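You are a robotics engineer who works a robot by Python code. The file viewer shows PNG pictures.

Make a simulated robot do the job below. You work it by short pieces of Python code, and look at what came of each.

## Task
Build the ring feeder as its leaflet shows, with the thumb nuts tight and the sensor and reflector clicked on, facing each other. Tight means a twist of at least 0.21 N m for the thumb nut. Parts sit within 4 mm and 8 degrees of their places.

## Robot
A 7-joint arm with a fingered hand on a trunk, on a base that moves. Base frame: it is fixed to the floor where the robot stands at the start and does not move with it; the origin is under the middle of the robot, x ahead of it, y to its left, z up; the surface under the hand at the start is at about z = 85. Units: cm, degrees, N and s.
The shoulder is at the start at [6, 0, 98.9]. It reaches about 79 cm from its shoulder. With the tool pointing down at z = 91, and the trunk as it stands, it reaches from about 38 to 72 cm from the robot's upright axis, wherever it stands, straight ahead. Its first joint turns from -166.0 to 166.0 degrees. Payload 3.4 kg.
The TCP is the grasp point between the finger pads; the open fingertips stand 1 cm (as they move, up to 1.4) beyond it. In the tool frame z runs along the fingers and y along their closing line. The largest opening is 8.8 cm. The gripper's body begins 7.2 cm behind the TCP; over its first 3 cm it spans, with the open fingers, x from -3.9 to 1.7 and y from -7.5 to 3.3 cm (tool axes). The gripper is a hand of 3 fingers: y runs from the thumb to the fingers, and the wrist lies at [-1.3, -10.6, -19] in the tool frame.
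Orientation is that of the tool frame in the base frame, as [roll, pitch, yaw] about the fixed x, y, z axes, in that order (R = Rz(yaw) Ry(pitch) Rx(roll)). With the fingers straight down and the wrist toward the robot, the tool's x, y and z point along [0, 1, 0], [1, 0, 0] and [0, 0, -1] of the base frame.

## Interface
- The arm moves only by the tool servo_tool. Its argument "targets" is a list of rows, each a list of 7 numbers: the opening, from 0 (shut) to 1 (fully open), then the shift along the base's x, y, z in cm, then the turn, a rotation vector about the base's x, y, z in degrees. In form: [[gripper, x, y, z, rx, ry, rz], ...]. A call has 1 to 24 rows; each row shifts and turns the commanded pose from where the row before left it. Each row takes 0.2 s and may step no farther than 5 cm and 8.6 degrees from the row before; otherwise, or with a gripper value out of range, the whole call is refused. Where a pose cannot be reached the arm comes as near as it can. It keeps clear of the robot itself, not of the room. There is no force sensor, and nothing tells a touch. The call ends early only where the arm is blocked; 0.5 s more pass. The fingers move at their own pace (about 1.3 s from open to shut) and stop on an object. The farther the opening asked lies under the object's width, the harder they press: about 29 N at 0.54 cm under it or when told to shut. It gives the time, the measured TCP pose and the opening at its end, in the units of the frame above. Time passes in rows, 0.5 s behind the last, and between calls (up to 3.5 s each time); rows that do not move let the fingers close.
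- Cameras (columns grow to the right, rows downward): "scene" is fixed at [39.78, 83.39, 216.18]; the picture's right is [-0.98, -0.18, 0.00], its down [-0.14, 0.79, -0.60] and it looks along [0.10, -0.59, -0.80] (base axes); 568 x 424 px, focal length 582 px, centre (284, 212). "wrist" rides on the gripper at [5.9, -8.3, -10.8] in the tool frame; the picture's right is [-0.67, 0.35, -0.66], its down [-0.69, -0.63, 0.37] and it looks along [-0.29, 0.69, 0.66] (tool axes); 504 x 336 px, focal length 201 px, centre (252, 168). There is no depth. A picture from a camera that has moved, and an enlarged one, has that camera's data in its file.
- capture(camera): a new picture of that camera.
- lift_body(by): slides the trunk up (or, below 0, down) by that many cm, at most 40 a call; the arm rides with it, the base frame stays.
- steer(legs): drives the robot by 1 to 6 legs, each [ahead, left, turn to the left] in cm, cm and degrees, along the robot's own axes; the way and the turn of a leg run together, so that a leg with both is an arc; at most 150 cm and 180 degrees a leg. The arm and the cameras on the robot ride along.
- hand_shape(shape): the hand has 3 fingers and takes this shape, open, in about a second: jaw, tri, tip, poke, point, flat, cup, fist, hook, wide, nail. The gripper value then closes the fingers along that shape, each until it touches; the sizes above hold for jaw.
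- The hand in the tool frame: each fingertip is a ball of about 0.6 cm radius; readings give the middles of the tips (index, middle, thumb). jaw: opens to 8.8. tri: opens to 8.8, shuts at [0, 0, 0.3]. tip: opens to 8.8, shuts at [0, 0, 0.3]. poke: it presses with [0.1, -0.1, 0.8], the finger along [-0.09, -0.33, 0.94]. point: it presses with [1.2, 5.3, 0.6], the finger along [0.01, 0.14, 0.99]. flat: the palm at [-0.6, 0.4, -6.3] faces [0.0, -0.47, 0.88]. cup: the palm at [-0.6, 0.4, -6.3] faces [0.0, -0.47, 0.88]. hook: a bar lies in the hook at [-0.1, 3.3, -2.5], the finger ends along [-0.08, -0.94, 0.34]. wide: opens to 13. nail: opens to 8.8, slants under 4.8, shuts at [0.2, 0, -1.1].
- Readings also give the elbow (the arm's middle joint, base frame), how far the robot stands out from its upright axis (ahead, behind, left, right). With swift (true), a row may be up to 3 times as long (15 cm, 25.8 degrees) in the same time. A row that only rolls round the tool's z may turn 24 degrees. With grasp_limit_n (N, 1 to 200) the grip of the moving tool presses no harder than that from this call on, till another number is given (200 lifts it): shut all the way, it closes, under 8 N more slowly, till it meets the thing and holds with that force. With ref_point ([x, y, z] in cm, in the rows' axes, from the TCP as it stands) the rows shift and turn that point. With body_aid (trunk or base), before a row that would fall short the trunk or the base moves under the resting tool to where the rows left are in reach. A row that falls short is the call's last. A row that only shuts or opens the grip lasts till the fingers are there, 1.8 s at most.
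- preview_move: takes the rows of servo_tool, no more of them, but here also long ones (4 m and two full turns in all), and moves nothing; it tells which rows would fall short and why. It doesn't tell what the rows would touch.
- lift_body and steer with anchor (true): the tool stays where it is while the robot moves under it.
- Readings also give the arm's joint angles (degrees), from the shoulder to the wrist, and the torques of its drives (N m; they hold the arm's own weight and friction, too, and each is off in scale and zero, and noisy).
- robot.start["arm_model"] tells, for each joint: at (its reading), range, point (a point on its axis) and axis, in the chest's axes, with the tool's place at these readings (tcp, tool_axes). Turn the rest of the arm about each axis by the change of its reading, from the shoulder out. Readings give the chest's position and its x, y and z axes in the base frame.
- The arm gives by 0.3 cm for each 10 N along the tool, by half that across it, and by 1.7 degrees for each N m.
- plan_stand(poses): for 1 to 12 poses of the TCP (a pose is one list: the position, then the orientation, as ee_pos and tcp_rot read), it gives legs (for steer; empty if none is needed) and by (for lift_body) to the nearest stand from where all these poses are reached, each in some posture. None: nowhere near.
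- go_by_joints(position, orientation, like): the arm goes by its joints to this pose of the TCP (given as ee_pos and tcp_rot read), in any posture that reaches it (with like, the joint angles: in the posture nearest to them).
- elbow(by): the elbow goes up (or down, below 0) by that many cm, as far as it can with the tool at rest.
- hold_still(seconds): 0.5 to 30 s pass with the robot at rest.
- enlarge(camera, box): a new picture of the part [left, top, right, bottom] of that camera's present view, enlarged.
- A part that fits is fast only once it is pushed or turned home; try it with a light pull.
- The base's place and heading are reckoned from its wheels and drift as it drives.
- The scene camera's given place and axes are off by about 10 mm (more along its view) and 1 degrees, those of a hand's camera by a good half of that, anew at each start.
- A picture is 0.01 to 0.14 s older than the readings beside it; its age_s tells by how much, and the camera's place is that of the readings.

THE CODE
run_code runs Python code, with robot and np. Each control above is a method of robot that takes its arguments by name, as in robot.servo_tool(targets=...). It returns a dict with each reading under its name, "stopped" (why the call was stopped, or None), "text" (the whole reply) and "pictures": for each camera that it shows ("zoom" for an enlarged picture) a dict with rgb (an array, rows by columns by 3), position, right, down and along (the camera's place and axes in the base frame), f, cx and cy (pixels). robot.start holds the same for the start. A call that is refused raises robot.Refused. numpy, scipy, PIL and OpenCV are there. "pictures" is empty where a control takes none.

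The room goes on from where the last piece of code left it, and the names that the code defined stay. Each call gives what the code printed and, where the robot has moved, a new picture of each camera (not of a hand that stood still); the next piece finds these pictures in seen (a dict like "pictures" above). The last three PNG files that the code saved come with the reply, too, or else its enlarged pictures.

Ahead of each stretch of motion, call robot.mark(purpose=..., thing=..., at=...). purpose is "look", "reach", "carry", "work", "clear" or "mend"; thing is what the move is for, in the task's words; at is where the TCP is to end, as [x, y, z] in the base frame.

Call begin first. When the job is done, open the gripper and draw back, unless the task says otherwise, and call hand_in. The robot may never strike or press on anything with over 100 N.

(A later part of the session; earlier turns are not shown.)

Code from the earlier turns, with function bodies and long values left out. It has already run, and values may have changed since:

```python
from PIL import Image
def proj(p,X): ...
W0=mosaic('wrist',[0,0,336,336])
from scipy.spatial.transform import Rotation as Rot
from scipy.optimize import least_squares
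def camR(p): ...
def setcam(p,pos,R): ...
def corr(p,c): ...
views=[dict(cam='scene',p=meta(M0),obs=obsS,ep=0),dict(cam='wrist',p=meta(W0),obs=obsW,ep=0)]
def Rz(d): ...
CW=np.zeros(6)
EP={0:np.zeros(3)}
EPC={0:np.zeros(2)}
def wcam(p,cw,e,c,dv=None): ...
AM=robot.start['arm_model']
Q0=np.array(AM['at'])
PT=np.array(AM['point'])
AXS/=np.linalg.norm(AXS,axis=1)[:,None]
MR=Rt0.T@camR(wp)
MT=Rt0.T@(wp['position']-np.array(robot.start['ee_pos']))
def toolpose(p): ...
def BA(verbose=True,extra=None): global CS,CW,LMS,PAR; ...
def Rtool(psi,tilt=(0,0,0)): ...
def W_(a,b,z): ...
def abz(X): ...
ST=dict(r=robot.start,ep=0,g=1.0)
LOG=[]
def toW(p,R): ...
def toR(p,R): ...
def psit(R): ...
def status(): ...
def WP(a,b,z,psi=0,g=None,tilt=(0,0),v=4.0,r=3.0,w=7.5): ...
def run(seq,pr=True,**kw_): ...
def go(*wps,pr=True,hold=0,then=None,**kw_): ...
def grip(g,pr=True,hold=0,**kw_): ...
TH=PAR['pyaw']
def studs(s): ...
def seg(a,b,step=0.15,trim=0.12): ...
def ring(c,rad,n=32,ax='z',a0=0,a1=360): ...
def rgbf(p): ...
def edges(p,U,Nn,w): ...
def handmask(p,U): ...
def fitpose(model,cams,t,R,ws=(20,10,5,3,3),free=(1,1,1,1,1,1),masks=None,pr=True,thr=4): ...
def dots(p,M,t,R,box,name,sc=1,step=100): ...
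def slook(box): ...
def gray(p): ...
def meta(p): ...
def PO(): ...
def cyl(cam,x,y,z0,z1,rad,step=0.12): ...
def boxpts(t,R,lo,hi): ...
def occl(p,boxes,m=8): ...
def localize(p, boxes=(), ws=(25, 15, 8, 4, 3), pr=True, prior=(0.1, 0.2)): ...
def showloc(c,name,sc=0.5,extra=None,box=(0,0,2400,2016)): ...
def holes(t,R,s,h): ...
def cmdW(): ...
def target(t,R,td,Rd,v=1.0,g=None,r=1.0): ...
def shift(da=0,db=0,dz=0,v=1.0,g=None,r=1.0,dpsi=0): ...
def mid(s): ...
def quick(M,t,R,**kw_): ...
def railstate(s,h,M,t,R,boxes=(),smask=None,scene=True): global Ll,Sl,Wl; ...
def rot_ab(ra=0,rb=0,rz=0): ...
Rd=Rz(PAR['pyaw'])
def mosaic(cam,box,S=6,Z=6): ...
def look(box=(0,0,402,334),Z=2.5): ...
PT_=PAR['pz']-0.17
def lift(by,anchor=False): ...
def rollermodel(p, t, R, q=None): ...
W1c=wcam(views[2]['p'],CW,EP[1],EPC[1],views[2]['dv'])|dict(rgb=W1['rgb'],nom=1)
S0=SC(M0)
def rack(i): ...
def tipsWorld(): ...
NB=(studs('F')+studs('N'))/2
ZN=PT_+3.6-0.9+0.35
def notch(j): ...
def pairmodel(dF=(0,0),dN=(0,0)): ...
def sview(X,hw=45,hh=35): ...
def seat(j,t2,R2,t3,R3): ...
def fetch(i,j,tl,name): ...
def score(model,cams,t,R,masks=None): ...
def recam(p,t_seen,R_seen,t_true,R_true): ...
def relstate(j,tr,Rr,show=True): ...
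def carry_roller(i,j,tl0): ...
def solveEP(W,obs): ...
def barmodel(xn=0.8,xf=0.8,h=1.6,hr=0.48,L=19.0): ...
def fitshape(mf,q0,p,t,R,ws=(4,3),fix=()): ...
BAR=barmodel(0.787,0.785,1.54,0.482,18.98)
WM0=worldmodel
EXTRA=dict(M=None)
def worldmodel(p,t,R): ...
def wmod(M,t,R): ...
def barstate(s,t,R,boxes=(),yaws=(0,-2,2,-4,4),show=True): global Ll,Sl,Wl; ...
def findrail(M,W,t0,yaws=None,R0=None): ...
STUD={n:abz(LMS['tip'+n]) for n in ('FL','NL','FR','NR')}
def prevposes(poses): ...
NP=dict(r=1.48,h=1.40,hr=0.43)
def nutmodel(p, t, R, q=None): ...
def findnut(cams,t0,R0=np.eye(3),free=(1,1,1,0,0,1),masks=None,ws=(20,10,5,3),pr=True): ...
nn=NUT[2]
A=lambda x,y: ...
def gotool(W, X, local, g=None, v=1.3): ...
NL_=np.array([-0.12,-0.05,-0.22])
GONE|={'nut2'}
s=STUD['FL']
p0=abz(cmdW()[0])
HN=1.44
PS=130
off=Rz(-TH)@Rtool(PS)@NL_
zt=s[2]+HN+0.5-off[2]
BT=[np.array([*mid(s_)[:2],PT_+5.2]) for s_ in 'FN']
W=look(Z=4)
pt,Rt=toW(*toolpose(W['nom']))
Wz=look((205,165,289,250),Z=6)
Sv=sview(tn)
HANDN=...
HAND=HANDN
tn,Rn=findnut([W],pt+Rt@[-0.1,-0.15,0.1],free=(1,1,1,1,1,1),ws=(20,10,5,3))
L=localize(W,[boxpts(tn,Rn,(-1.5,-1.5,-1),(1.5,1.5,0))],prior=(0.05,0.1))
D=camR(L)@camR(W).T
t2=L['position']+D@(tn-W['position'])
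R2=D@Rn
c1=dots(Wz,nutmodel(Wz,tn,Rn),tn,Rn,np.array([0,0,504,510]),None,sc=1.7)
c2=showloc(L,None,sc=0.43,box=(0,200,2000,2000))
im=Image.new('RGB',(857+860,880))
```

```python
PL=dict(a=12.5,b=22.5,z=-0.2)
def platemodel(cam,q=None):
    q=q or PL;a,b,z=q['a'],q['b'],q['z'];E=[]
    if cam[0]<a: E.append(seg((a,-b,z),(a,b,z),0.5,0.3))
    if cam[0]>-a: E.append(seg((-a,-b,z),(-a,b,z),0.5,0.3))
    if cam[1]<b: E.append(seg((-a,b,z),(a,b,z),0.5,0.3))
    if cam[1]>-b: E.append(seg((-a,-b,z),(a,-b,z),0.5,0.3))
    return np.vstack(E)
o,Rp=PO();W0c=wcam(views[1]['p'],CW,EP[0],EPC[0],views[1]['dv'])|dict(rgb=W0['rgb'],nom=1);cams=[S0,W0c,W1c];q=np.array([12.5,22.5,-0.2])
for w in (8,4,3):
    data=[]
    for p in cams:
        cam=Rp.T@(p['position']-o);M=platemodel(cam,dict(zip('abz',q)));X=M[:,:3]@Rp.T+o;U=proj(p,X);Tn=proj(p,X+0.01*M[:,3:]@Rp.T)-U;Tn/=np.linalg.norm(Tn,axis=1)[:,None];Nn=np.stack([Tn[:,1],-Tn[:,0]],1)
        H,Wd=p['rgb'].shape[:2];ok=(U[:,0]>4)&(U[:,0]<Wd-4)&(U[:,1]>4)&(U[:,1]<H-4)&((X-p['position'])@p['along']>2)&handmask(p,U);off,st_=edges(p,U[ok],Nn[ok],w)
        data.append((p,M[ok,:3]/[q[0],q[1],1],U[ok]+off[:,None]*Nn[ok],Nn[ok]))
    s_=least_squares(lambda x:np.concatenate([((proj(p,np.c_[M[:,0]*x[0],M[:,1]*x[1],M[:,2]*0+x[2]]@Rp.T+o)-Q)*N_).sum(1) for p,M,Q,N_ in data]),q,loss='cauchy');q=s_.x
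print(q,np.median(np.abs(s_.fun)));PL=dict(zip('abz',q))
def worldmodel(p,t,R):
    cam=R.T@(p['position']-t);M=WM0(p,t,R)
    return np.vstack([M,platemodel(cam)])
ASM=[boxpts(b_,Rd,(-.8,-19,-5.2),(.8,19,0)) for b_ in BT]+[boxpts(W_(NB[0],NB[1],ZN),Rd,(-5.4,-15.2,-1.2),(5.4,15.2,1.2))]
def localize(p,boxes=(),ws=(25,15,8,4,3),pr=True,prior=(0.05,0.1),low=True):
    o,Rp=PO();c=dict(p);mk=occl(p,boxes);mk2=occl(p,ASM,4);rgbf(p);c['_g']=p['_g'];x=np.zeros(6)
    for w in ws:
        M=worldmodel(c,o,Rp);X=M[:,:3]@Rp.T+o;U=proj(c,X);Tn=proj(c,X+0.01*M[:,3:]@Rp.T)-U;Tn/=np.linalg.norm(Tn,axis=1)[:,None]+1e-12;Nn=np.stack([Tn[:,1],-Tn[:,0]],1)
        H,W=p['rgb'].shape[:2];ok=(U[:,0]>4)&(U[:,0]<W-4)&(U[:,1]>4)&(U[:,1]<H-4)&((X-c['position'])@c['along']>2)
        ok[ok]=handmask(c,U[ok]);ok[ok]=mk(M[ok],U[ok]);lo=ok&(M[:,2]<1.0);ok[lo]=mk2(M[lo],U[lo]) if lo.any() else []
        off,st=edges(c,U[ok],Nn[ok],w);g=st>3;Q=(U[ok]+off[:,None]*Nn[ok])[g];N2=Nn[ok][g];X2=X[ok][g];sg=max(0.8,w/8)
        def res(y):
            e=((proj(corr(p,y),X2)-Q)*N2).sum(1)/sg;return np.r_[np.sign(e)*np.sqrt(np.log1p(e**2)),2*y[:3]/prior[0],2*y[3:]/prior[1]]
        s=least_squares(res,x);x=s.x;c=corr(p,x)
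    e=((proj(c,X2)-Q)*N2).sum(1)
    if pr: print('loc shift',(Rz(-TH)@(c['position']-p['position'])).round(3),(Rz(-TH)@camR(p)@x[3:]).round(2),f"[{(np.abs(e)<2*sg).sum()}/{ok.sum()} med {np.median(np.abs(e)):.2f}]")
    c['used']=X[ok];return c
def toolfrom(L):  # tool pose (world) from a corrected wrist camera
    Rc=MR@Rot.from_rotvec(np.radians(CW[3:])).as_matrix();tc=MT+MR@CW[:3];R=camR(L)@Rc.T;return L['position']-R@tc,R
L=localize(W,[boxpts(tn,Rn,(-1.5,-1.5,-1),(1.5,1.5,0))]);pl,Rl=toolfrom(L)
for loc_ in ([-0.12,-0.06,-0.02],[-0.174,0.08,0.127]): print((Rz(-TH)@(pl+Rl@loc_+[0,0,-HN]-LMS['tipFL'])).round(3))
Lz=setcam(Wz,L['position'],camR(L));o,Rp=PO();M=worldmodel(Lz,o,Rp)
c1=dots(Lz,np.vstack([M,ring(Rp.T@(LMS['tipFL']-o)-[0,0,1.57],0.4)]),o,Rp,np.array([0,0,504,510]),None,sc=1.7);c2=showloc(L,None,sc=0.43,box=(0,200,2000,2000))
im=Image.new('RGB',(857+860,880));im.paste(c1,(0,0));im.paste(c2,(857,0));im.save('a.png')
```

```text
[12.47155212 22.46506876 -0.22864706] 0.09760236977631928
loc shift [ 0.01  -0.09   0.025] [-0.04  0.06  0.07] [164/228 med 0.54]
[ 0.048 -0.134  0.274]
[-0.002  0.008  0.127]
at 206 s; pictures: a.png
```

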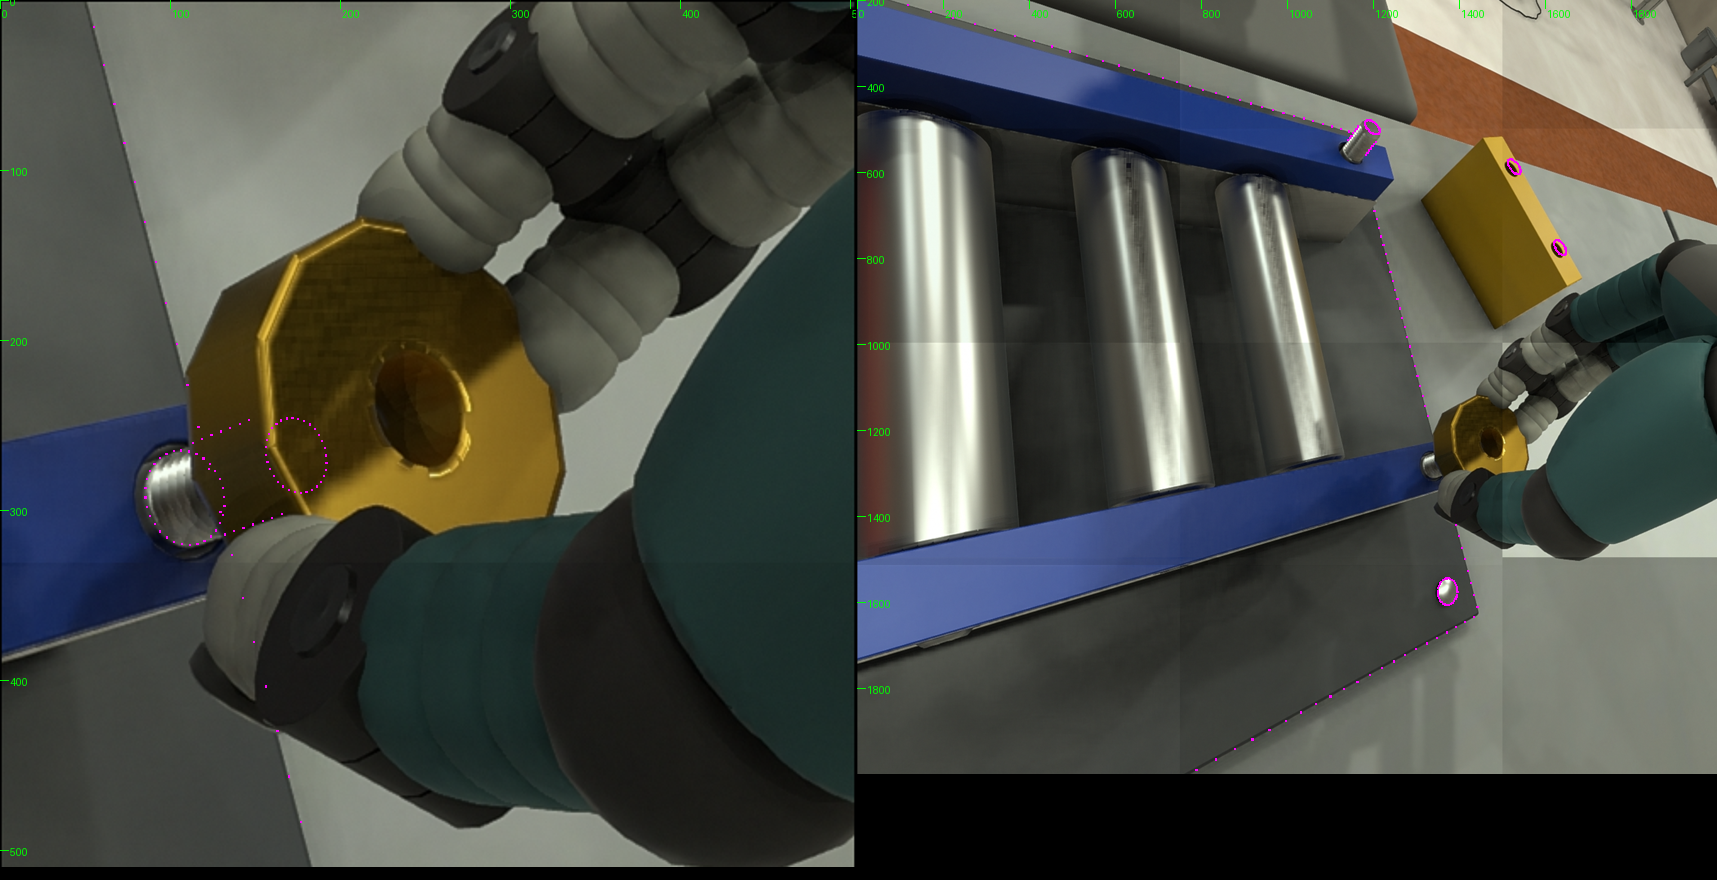

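```python
def nutstate(n,z0,show=True,free=(0,0,1,0,0,1)):
    global Wl,Ll
    Wl=look(Z=4);s=LMS['tip'+n]
    Ll=localize(Wl,[boxpts(np.array([s[0],s[1],z0]),np.eye(3),(-1.5,-1.5,-1),(1.5,1.5,0.2))]);pl,Rl=toolfrom(Ll)
    t,R=findnut([Ll],np.array([s[0],s[1],z0]),free=free,ws=(25,12,5,3))
    print('top above tip %.3f'%(t[2]-s[2]),'in tool',(Rl.T@(t-pl)).round(2),'tq',ST['r']['joint torques'],ST['r']['fingertips'])
    if show:
        Wz=look((205,165,289,250),Z=6);Lz=setcam(Wz,Ll['position'],camR(Ll));Sv=sview(t)
        c1=dots(Lz,nutmodel(Lz,t,R),t,R,np.array([0,0,504,510]),None,sc=1.2);c2=dots(Sv,nutmodel(Sv,t,R),t,R,np.array([170,110,370,314]),None,sc=3)
        im=Image.new('RGB',(605+600,612));im.paste(c1,(0,0));im.paste(c2,(605,0));im.save('a.png')
    return t,R
print(ST['r']['joint torques'])
go(shift(-0.02,0.06,-0.03,v=0.1,r=0.02),shift(-0.02,0.06,-0.6,v=0.25))
tn,Rn=nutstate('FL',94.0)
```

```text
[0.08, -11.42, -0.8, -4.15, 0.18, 0.33, 0.02]
t=207.5 abz=[58.43 27.12 93.96] psi=130.15 tilt=[-0.06  0.08] w=2.01 q=[-2, 37, -14, 62, 32, 111, -138] zc=95.04 stop=None err=[-0.02 -0.06  0.  ] [-0.07  0.08  0.15]
loc shift [-0.058 -0.099  0.009] [-0.05 -0.02  0.09] [124/192 med 0.51]
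nut score [0.72] [58.593 27.158 93.924] axis lean(a,b) deg [0. 0.] phase 7.0
top above tip 1.088 in tool [-0.15 -0.05  0.01] tq [0.63, -11.26, -0.78, -4.59, 0.24, 0.52, 0.03] [[0.5, 1.61, 0.3], [-0.97, 1.55, 0.43], [0.1, -1.93, 0.27]]
at 208 s; pictures: scene, wrist, a.png
```

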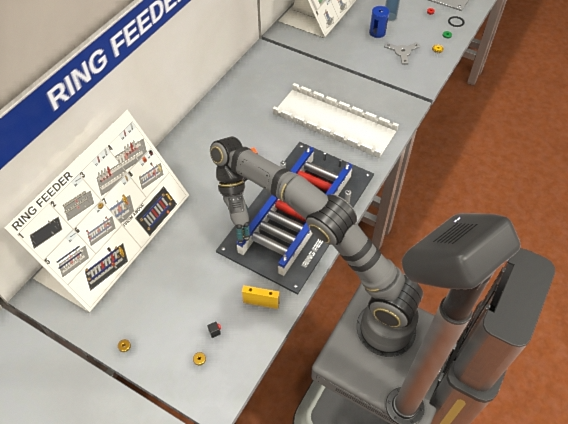

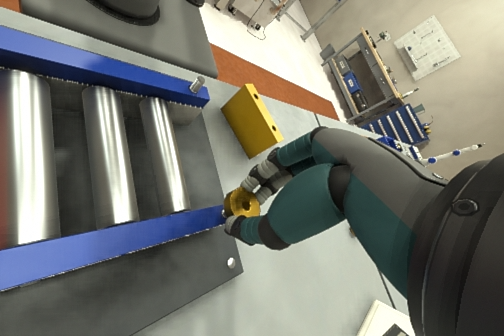

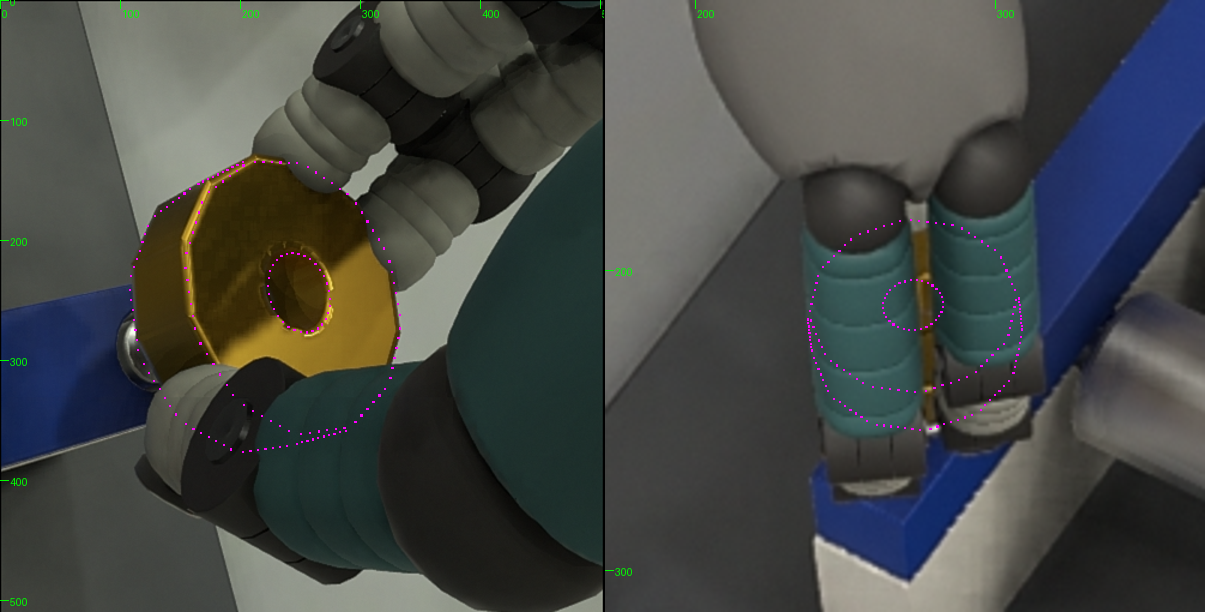

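```python
go(shift(0,0,-0.3,v=0.15))
tn,Rn=nutstate('FL',93.7)
```

```text
t=208.5 abz=[58.34 27.18 93.66] psi=130.25 tilt=[-0.06  0.08] w=2.01 q=[-2, 37, -14, 62, 32, 110, -139] zc=95.04 stop=None err=[-0.11 -0.    0.  ] [-0.07  0.08  0.25]
loc shift [ 0.012 -0.106 -0.015] [-0.08 -0.05  0.03] [141/199 med 0.68]
nut score [0.74] [58.593 27.158 93.58 ] axis lean(a,b) deg [0. 0.] phase 6.9
top above tip 0.745 in tool [-0.17 -0.02  0.03] tq [0.5, -11.4, -0.77, -4.77, 0.09, 0.35, 0.04] [[0.5, 1.61, 0.3], [-0.97, 1.55, 0.43], [0.0, -1.77, 0.24]]
at 208 s; pictures: scene, wrist, a.png
```

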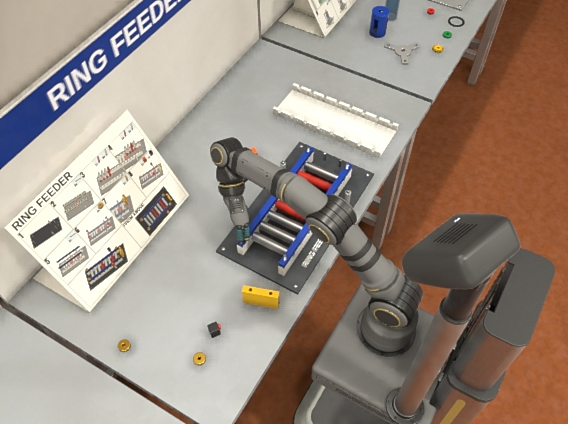

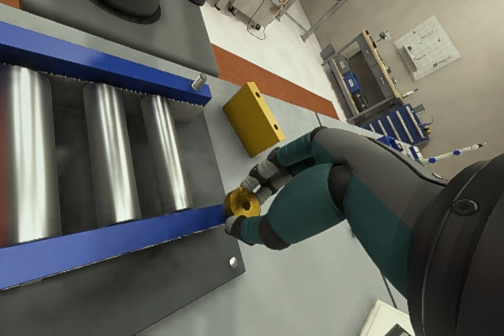

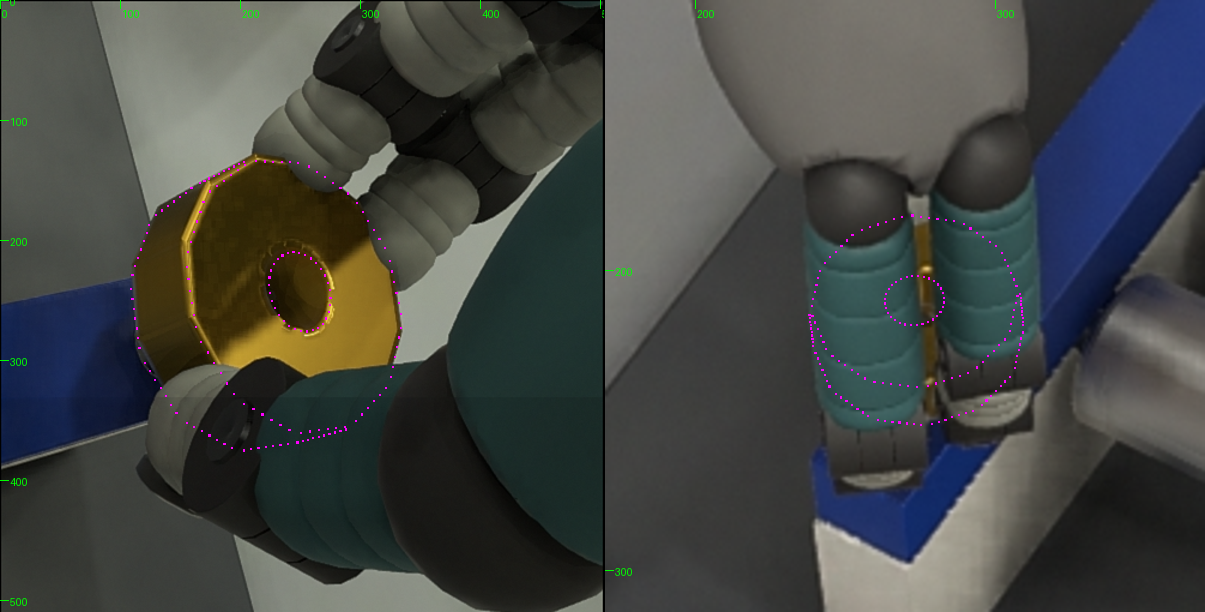

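```python
go(shift(0,0,-0.35,v=0.15))
tn,Rn=nutstate('FL',93.3)
```

```text
t=209.7 abz=[58.45 27.18 93.31] psi=130.25 tilt=[-0.06  0.08] w=2.01 q=[-2, 37, -14, 63, 32, 110, -139] zc=95.04 stop=None err=[-0. -0.  0.] [-0.07  0.08  0.25]
loc shift [ 0.01  -0.143  0.043] [-0.02 -0.1   0.06] [133/192 med 0.59]
nut score [0.83] [58.593 27.158 93.308] axis lean(a,b) deg [0. 0.] phase 28.6
top above tip 0.473 in tool [-0.16 -0.02 -0.01] tq [1.19, -11.13, -1.36, -4.63, -0.18, 0.44, 0.08] [[0.5, 1.61, 0.3], [-1.0, 1.61, 0.37], [-0.03, -1.8, 0.24]]
at 210 s; pictures: scene, wrist, a.png
```

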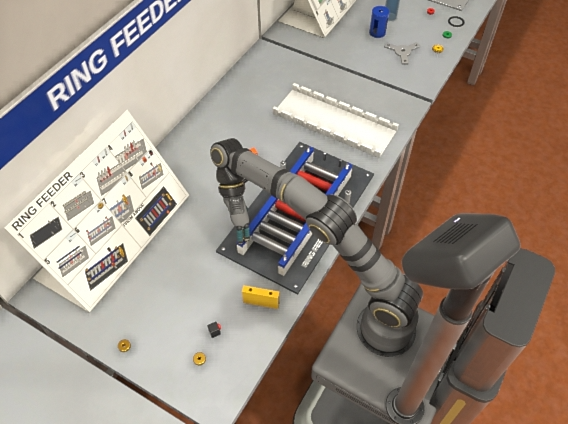

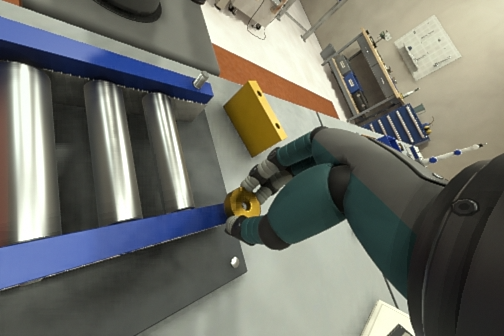

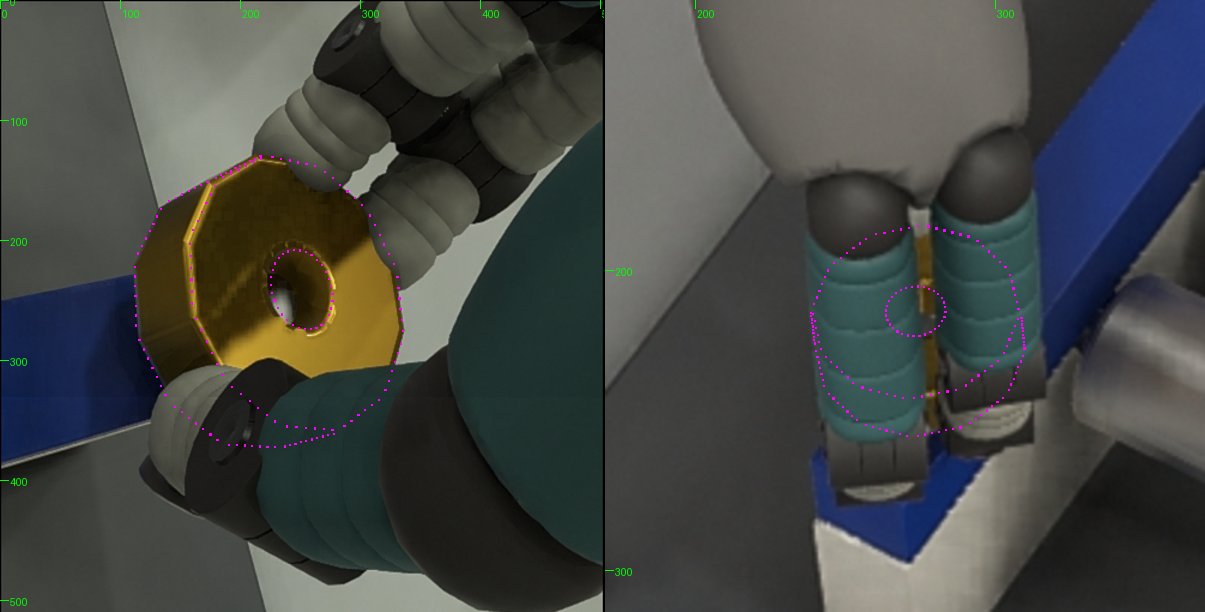

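```python
status()
go(shift(0,0,-0.25,v=0.15))
tn,Rn=nutstate('FL',93.1)
```

```text
t=209.7 abz=[58.45 27.18 93.31] psi=130.25 tilt=[-0.06  0.08] w=2.01 q=[-2, 37, -14, 63, 32, 110, -139] zc=95.04 stop=None err=[-0. -0.  0.] [-0.07  0.08  0.25]
t=210.5 abz=[58.49 27.15 93.1 ] psi=130.25 tilt=[-0.06  0.08] w=2.09 q=[-2, 37, -14, 63, 32, 110, -139] zc=95.05 stop=None err=[ 0.04 -0.03  0.04] [-0.07  0.08  0.25]
loc shift [-0.021 -0.058 -0.034] [ 0.02 -0.07  0.05] [127/191 med 0.56]
nut score [0.75] [58.593 27.158 93.182] axis lean(a,b) deg [0. 0.] phase 29.3
top above tip 0.347 in tool [-0.13 -0.02 -0.08] tq [1.31, -11.25, -1.55, -3.72, -0.52, 0.17, 0.02] [[0.5, 1.61, 0.3], [-0.86, 1.6, 0.28], [-0.03, -1.8, 0.24]]
at 211 s; pictures: scene, wrist, a.png
```

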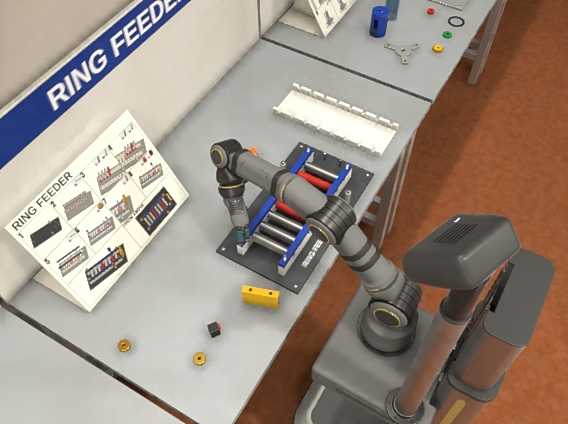

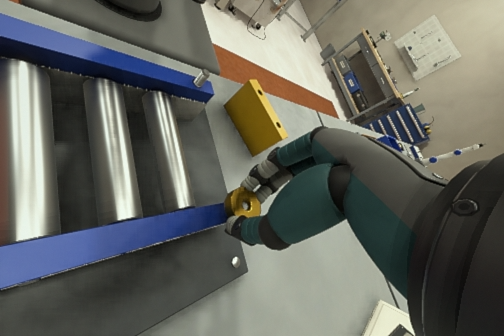

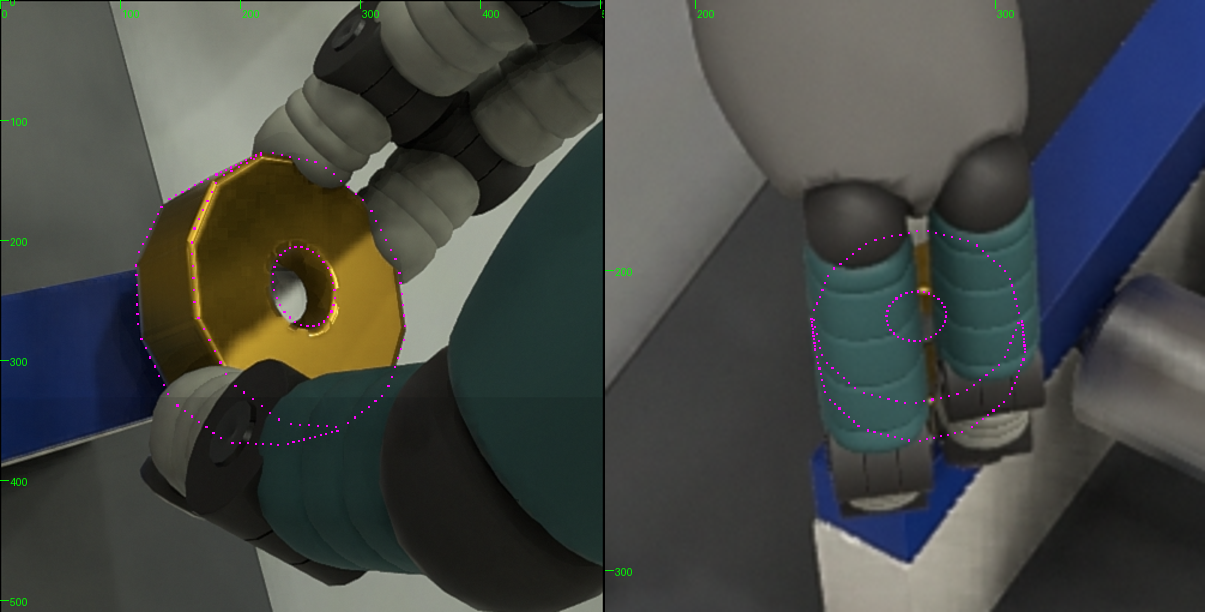

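```python
NC=np.array([-0.15,-0.03,0.0])
def cur_psi():
    ps=psit(cmdW()[1])[0];ps=ST['psi']+(ps-ST['psi']+180)%360-180;return ps
def turnseq(axis,ps0,ps1,z0,z1,g0=None,g1=None,rate=8.4,acc=3.5,blend=True):
    # rows about the vertical axis through `axis` (world xy)
    D=abs(ps1-ps0);ta=min(rate/acc,np.sqrt(D/acc));vm=acc*ta;T=D/vm+ta;n=max(1,int(np.ceil(T)));seq=[]
    g0=ST['g'] if g0 is None else g0;g1=g0 if g1 is None else g1
    for i in range(1,n+1):
        t=T*i/n;s=(0.5*acc*t*t if t<ta else D-0.5*acc*(T-t)**2 if t>T-ta else 0.5*acc*ta*ta+vm*(t-ta))/D
        R=Rtool(ps0+(ps1-ps0)*s);p=np.array([axis[0],axis[1],z0+(z1-z0)*s])-R@NC
        seq.append((*toR(p,R),float(g0+(g1-g0)*s)))
    return seq
def turn(ps1,dz=0,rate=8.4,pr=True,**kw_):
    p,R=cmdW();ps0=cur_psi();seq=turnseq(ST['axis'],ps0,ps1,p[2],p[2]+dz,rate=rate,acc=3.5 if rate<9 else 6);ST['psi']=ps1
    if rate>8.5: kw_['swift']=True
    return run(seq,pr,**kw_)
p,R=cmdW();ST['psi']=130;ST['axis']=(p+R@NC+Rz(TH)@[0,0.04,0])[:2];print(abz([*ST['axis'],0]),STUD['FL'])
robot.mark(purpose='work',thing='thumb nut',at=[*ST['axis'],92.6])
turn(0,dz=-0.06)
tn,Rn=nutstate('FL',93.1)
```

```text
[58.58304169 27.29296878  0.        ] [58.59291611 27.15836426 92.83540144]
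t=214.6 abz=[58.63 27.29 93.13] psi=0.15 tilt=[ 0.3 -0.1] w=2.09 q=[-13, -6, -12, 119, -2, 30, 2] zc=94.95 stop=None err=[ 0.02 -0.16  0.13] [ 0.3  -0.1   0.15]
loc shift [ 0.043 -0.041 -0.003] [ 0.02 -0.06  0.04] [105/142 med 0.36]
nut score [0.81] [58.593 27.158 93.122] axis lean(a,b) deg [0. 0.] phase 21.0
top above tip 0.286 in tool [-0.13 -0.07 -0.03] tq [-0.94, -5.44, 1.41, -4.67, 0.32, -0.54, 0.19] [[0.5, 1.61, 0.3], [-0.99, 1.49, 0.25], [-0.05, -1.92, 0.3]]
at 215 s; pictures: scene, wrist, a.png
```

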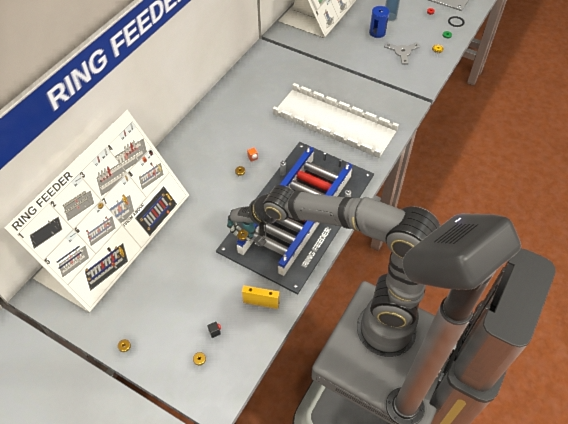

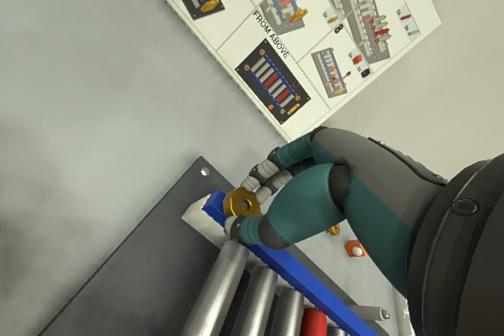

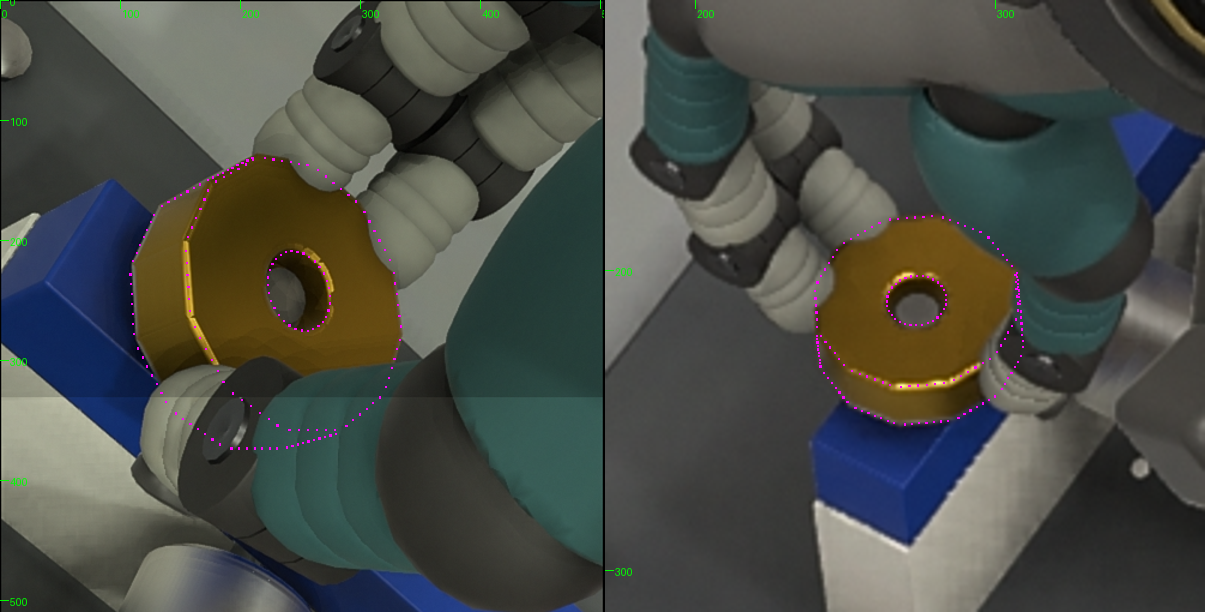

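```python
def nutz(n,z0):
    s=LMS['tip'+n];Sv=sview(np.array([s[0],s[1],z0]));t,R=findnut([Sv],np.array([s[0],s[1],z0]),free=(0,0,1,0,0,1),ws=(9,6,3),pr=False)
    print('scene: top above tip %.3f'%(t[2]-s[2]),'score',score(nutmodel,[Sv],t,R).round(2),'phase %.1f'%((np.degrees(np.arctan2(R[1,0],R[0,0]))-TH)%30));return t[2]-s[2]
nutz('FL',93.1)
NC=np.array([-0.11,-0.04,0.0]);ST['axis']=W_(58.60,27.27,0)[:2]
def tq(): print('   tq',ST['r']['joint torques'],ST['r']['fingertips'])
turn(-135,dz=-0.05,rate=12);tq()
GO=0.45
grip(GO,pr=False)
turn(0,dz=-0.15,rate=20)
h=nutz('FL',93.05)
Image.new('RGB',(8,8)).save('z.png')
```

```text
scene: top above tip 0.251 score [0.63] phase 22.8
t=217.9 abz=[58.6  27.2  93.08] psi=-134.75 tilt=[ 0.14 -0.14] w=2.08 q=[-14, 35, -4, 66, -19, 110, 143] zc=94.95 stop=None err=[-0.05  0.04  0.13] [ 0.14 -0.14  0.25]
   tq [0.67, -11.07, -0.57, -5.0, -0.4, -0.01, 0.06] [[0.5, 1.61, 0.3], [-0.99, 1.49, 0.25], [-0.05, -1.92, 0.3]]
t=222.8 abz=[58.65 27.35 92.79] psi=-0.15 tilt=[-0.3  0. ] w=3.74 q=[-12, -5, -10, 119, -4, 29, 3] zc=94.75 stop=None err=[ 0.01 -0.03 -0.01] [-0.3  -0.   -0.15]
scene: top above tip 0.210 score [0.81] phase 6.1
at 223 s; pictures: scene, wrist, z.png
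```

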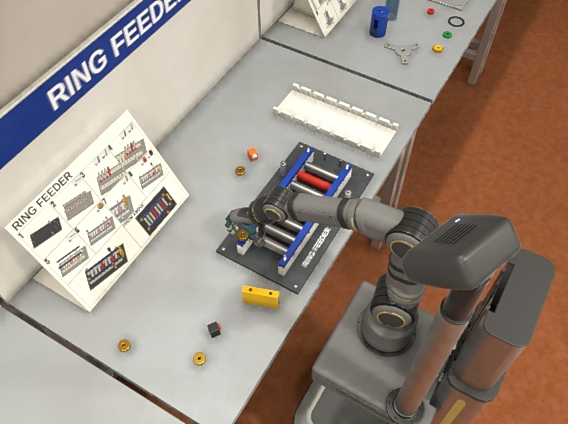

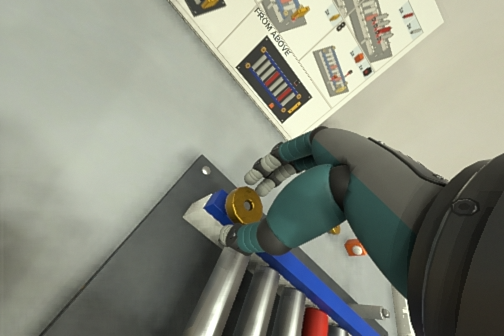

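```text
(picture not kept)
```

```python
PITCH=0.125
def back(ps1,z1,rate=20,force=12):
    p,R=cmdW();ps0=cur_psi();seq=[]
    if ST['g']<GO-0.01: seq.append((ST['cp'],ST['cR'],GO))
    seq+=turnseq(ST['axis'],ps0,ps1,p[2],z1,g0=GO,rate=rate,acc=7)
    seq.append((*seq[-1][:2],GO));seq.append((*seq[-1][:2],0.0));ST['psi']=ps1
    return run(seq,False,swift=True,grasp_limit_n=force)
def stroke(n,ps0,ps1,h,rate=14):
    # h: nut top above the stud tip before the stroke
    back(ps0,STUD[n][2]+h-0.2);t0=ST['r']['joint torques'][6];w0=ST['r']['width']
    dz=-PITCH*(ps0-ps1)/360;turn(ps1,dz=dz,rate=rate,pr=False)
    r=ST['r'];print(f"t={r['time_s']} w={w0}->{r['width']} j7 {t0}->{r['joint torques'][6]} tq={r['joint torques']} tips={r['fingertips']} q={np.round(r['joint angles']).astype(int).tolist()}")
    return h+dz
for i in range(2): h=stroke('FL',135,-135,h)
print(h);tn,Rn=nutstate('FL',STUD['FL'][2]+h)
```

```text
t=231.1 w=2.11->2.13 j7 0.04->0.19 tq=[1.22, -11.54, -1.28, -5.61, -0.82, -0.07, 0.19] tips=[[0.46, 1.68, 0.31], [-0.89, 1.55, 0.29], [0.09, -1.83, 0.17]] q=[-14, 35, -4, 65, -19, 110, 144]
t=242.2 w=2.24->2.03 j7 0.02->0.22 tq=[1.38, -12.05, -1.61, -5.69, -0.91, -0.3, 0.22] tips=[[0.5, 1.47, 0.26], [-0.94, 1.49, 0.29], [0.01, -1.77, 0.17]] q=[-16, 35, -7, 66, -18, 109, 143]
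0.02205589636366767
loc shift [-0.039 -0.141 -0.051] [-0.21 -0.02  0.07] [72/173 med 1.22]
nut score [0.58] [58.593 27.158 92.854] axis lean(a,b) deg [0. 0.] phase 2.6
top above tip 0.019 in tool [-0.03 -0.05 -0.1 ] tq [1.38, -12.05, -1.61, -5.69, -0.91, -0.3, 0.22] [[0.5, 1.47, 0.26], [-0.94, 1.49, 0.29], [0.01, -1.77, 0.17]]
at 242 s; pictures: scene, wrist, a.png
```

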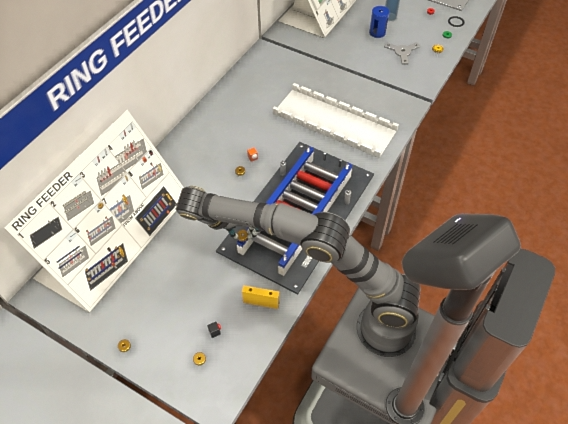

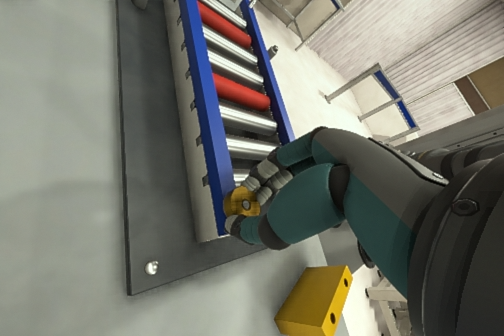

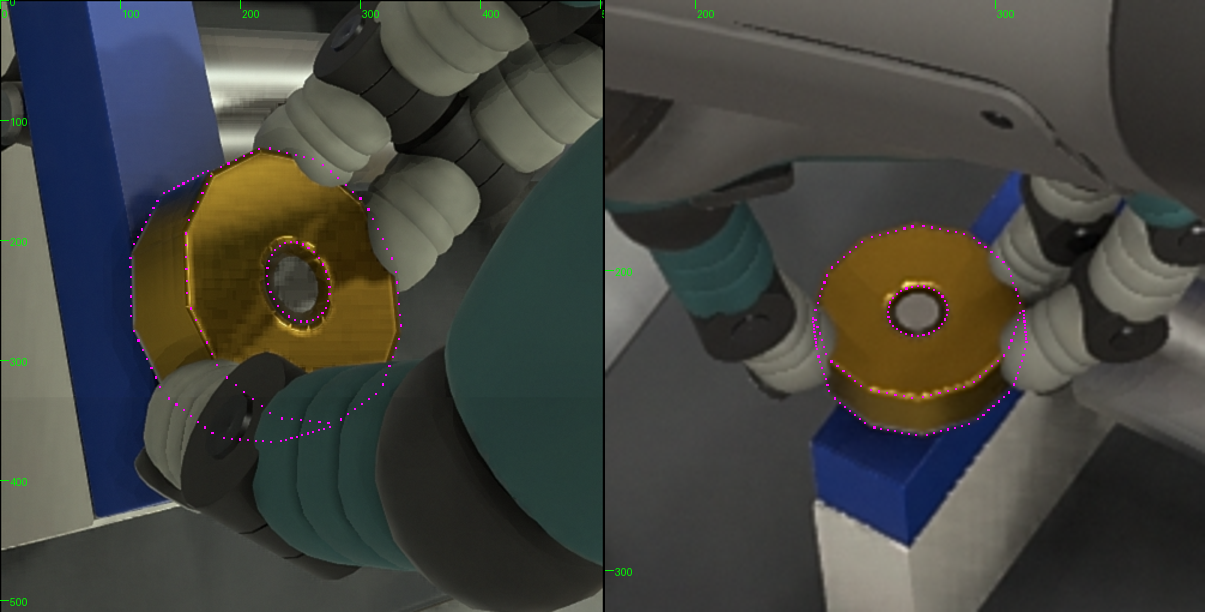

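```python
def frames(q):
    R=np.eye(3);t=np.zeros(3);ps=[];as_=[];Rs=[]
    for i in range(7):
        ps.append(R@PT[i]+t);as_.append(R@AXS[i]);Ri=Rot.from_rotvec(AXS[i]*np.radians(q[i]-Q0[i])).as_matrix()
        t=R@(PT[i]-Ri@PT[i])+t;R=R@Ri;Rs.append(R)
    return np.array(ps)/100,np.array(as_),Rs,(R@np.array(AM['tcp'])+t)/100
def regr(q):
    ps,as_,Rs,tc=frames(q);Y=np.zeros((7,28));up=np.array([0,0,9.81])
    for j in range(7):
        for i in range(j,7):
            Y[j,4*i]=as_[j]@np.cross(ps[i]-ps[j],up)
            for c_ in range(3): Y[j,4*i+1+c_]=as_[j]@np.cross(Rs[i][:,c_],up)
    return Y
def jac(q):
    ps,as_,Rs,tc=frames(q);return np.c_[np.cross(as_,tc-ps),as_]
SIG=np.array([.3,.4,.3,.3,.1,.1,.035])
def fitgrav():
    global GP
    L_=[l for l in LOG if (l['width']>2.45 or (55<l['time_s']<152 and l['ee_pos'][2]>91))]
    Y=np.array([regr(l['joint angles']) for l in L_]);T=np.array([l['joint torques'] for l in L_])
    f=lambda x:np.r_[(((Y@x[:28])*(1+x[28:35])+x[35:42]-T)/SIG).ravel(),x[:28]/np.tile([3,.3,.3,.3],7),x[28:35]/0.05,x[35:42]/SIG]
    s=least_squares(f,np.zeros(42),loss='soft_l1');GP=s.x;print(len(L_),'resid',(s.fun[:T.size].reshape(-1,7)*SIG).std(0).round(3),'scale',GP[28:35].round(2),'off',GP[35:].round(2))
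fitgrav()
def wrench(l,pr=True):
    q=l['joint angles'];tau=(np.array(l['joint torques'])-GP[35:42])/(1+GP[28:35])-regr(q)@GP[:28];J=jac(q)
    A=np.vstack([J/SIG[:,None],np.diag([1/30,1/30,1/30,1/0.05,1/0.05,1/2.])]);w=np.linalg.lstsq(A,np.r_[tau/SIG,np.zeros(6)],rcond=None)[0];sd=np.sqrt(np.diag(np.linalg.inv(A.T@A)))
    if pr: print(f"t={l['time_s']} force(a,b,z)={w[:3].round(1)} twist cw={-w[5]:.3f} (+-{sd[5]:.3f})")
    return w
for l in LOG:
    if l['time_s']>205: wrench(l)
Image.new('RGB',(8,8)).save('z.png')
```

```text
38 resid [0.351 0.3   0.284 0.169 0.08  0.114 0.037] scale [ 0.    0.02 -0.02  0.   -0.01  0.01  0.  ] off [-0.03 -0.04 -0.03  0.06 -0.01 -0.01  0.01]
t=206.1 force(a,b,z)=[ 0.  -0.1 -0.4] twist cw=-0.016 (+-0.051)
t=207.5 force(a,b,z)=[-0.2 -0.5  0.7] twist cw=-0.016 (+-0.051)
t=208.5 force(a,b,z)=[ 0.4 -0.8  0.6] twist cw=-0.006 (+-0.051)
t=209.7 force(a,b,z)=[-0.2 -2.2  0.3] twist cw=0.012 (+-0.051)
t=210.5 force(a,b,z)=[ 0.  -3.1 -1.6] twist cw=-0.050 (+-0.051)
t=214.6 force(a,b,z)=[ 0.3  2.8 -0.6] twist cw=0.081 (+-0.056)
t=217.9 force(a,b,z)=[ 1.7 -0.4 -0.4] twist cw=0.017 (+-0.053)
t=219.3 force(a,b,z)=[0.1 0.4 0.3] twist cw=-0.016 (+-0.053)
t=222.8 force(a,b,z)=[-0.   0.3  0.2] twist cw=0.046 (+-0.056)
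t=226.2 force(a,b,z)=[-0.6  0.5  0.6] twist cw=-0.016 (+-0.051)
t=231.1 force(a,b,z)=[ 3.  -1.8  1.1] twist cw=0.095 (+-0.053)
t=237.4 force(a,b,z)=[0.1 0.1 0.3] twist cw=-0.015 (+-0.051)
t=242.2 force(a,b,z)=[ 4.  -2.   1.5] twist cw=0.105 (+-0.053)
at 242 s; pictures: z.png
```

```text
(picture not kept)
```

```python
ST['axis']=ST['axis']+(Rz(TH)@[-0.08,-0.03,0])[:2]
h=stroke('FL',135,-135,h);wrench(ST['r']);print(h);nutz('FL',STUD['FL'][2]+h)
Image.new('RGB',(8,8)).save('z.png')
```

```text
t=253.5 w=1.99->1.86 j7 0.02->0.18 tq=[0.97, -11.8, -1.7, -4.9, -0.8, 0.67, 0.18] tips=[[0.44, 1.58, 0.39], [-1.06, 1.47, 0.32], [0.01, -1.88, 0.33]] q=[-16, 35, -7, 66, -18, 109, 143]
t=253.5 force(a,b,z)=[-0.4 -2.   1.9] twist cw=0.112 (+-0.053)
-0.07169410363633233
scene: top above tip -0.061 score [0.78] phase 3.9
at 253 s; pictures: scene, wrist, z.png
```

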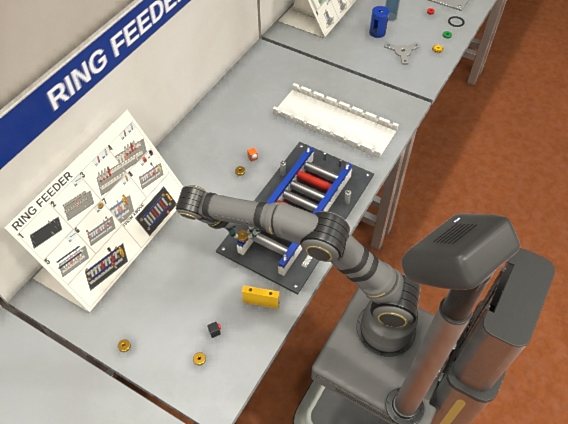

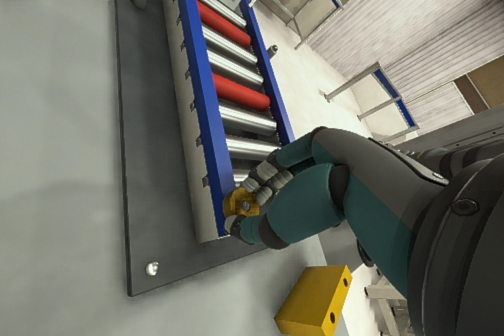

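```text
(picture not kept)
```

```python
def phase_w(n,h):
    W=look((170,130,330,280),Z=3);s=LMS['tip'+n]
    t,R=findnut([W],np.array([s[0],s[1],s[2]+h]),free=(1,1,0,0,0,1),ws=(20,10,5,3),pr=False);return (np.degrees(np.arctan2(R[1,0],R[0,0]))-TH)%30,score(nutmodel,[W],t,R)[0]
back(135,STUD['FL'][2]+h-0.22,force=14)
for ps in (70,5,-60,-125):
    turn(ps,dz=-PITCH*65/360,rate=12,pr=False);w=wrench(ST['r']);print('   ',ps,ST['r']['width'],ST['r']['fingertips'])
    h-=PITCH*65/360
    if -w[5]>0.2: break
print(h);tn,Rn=nutstate('FL',STUD['FL'][2]+h)
```

```text
t=262.3 force(a,b,z)=[-0.8  0.9  1.7] twist cw=-0.041 (+-0.050)
    70 2.12 [[0.5, 1.7, 0.34], [-0.91, 1.57, 0.22], [0.09, -1.83, 0.21]]
t=264.4 force(a,b,z)=[-1.5  1.3  4.1] twist cw=0.096 (+-0.056)
    5 2.08 [[0.5, 1.7, 0.34], [-0.91, 1.57, 0.22], [0.07, -1.85, 0.26]]
t=266.5 force(a,b,z)=[-1.7 -1.6  2.7] twist cw=0.100 (+-0.051)
    -60 2.08 [[0.5, 1.7, 0.34], [-0.91, 1.57, 0.22], [-0.05, -1.69, 0.16]]
t=268.5 force(a,b,z)=[-1.3 -2.2  2.6] twist cw=0.078 (+-0.052)
    -125 2.09 [[0.44, 1.62, 0.26], [-0.91, 1.57, 0.22], [0.0, -1.77, 0.34]]
-0.16197188141411012
loc shift [ 0.018 -0.103 -0.015] [-0.38 -0.03  0.05] [149/286 med 0.70]
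nut score [0.84] [58.593 27.158 92.712] axis lean(a,b) deg [0. 0.] phase 13.8
top above tip -0.124 in tool [-0.13 -0.02  0.17] tq [1.42, -11.76, -1.5, -5.0, -0.86, 0.85, 0.13] [[0.44, 1.62, 0.26], [-0.91, 1.57, 0.22], [0.0, -1.77, 0.34]]
at 268 s; pictures: scene, wrist, a.png
```

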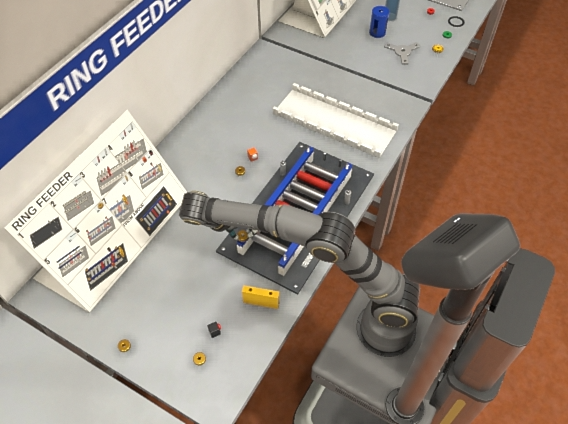

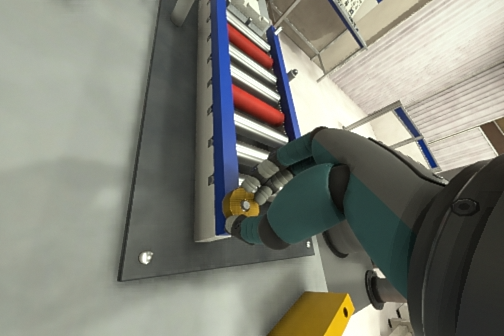

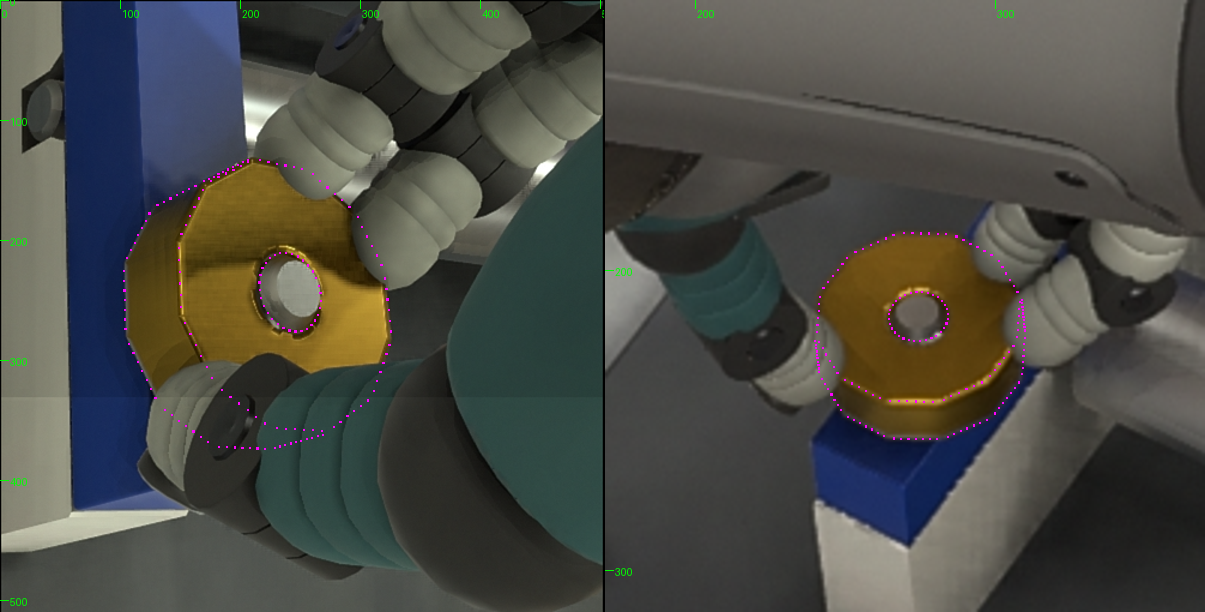

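```python
status();print(abz(cmdW()[0]),abz(toolfrom(Ll)[0]))
for l in LOG[-12:]: print(l['time_s'],l['ee_pos'],l['chest position'][2],l['width'])
nutz('FL',92.7)
Image.new('RGB',(8,8)).save('z.png')
```

```text
t=268.5 abz=[58.58 27.25 92.92] psi=-125.05 tilt=[0.03 0.22] w=2.09 q=[-18, 32, -7, 71, -22, 104, 136] zc=95.01 stop=None err=[-0.01  0.1   0.47] [ 0.03  0.22 -0.05]
[58.58716367 27.14414051 92.45342956] [58.68828327 27.06785206 92.8793973 ]
222.8 [64.29, 4.87, 92.79] 94.75 3.74
226.2 [64.09, 4.8, 92.84] 94.75 2.11
231.1 [64.29, 4.9, 92.75] 94.75 2.13
237.4 [64.15, 4.92, 92.9] 94.76 2.24
242.2 [64.17, 4.9, 92.88] 95.14 2.03
248.7 [64.08, 4.89, 92.79] 95.14 1.99
253.5 [64.15, 4.77, 92.73] 95.14 1.86
259.9 [64.07, 4.76, 92.86] 95.1 2.17
262.3 [64.16, 4.84, 92.94] 94.98 2.12
264.4 [64.14, 4.97, 92.96] 94.98 2.08
266.5 [64.24, 4.93, 92.78] 94.98 2.08
268.5 [64.19, 4.8, 92.92] 95.01 2.09
scene: top above tip -0.148 score [0.67] phase 16.7
at 268 s; pictures: z.png
```

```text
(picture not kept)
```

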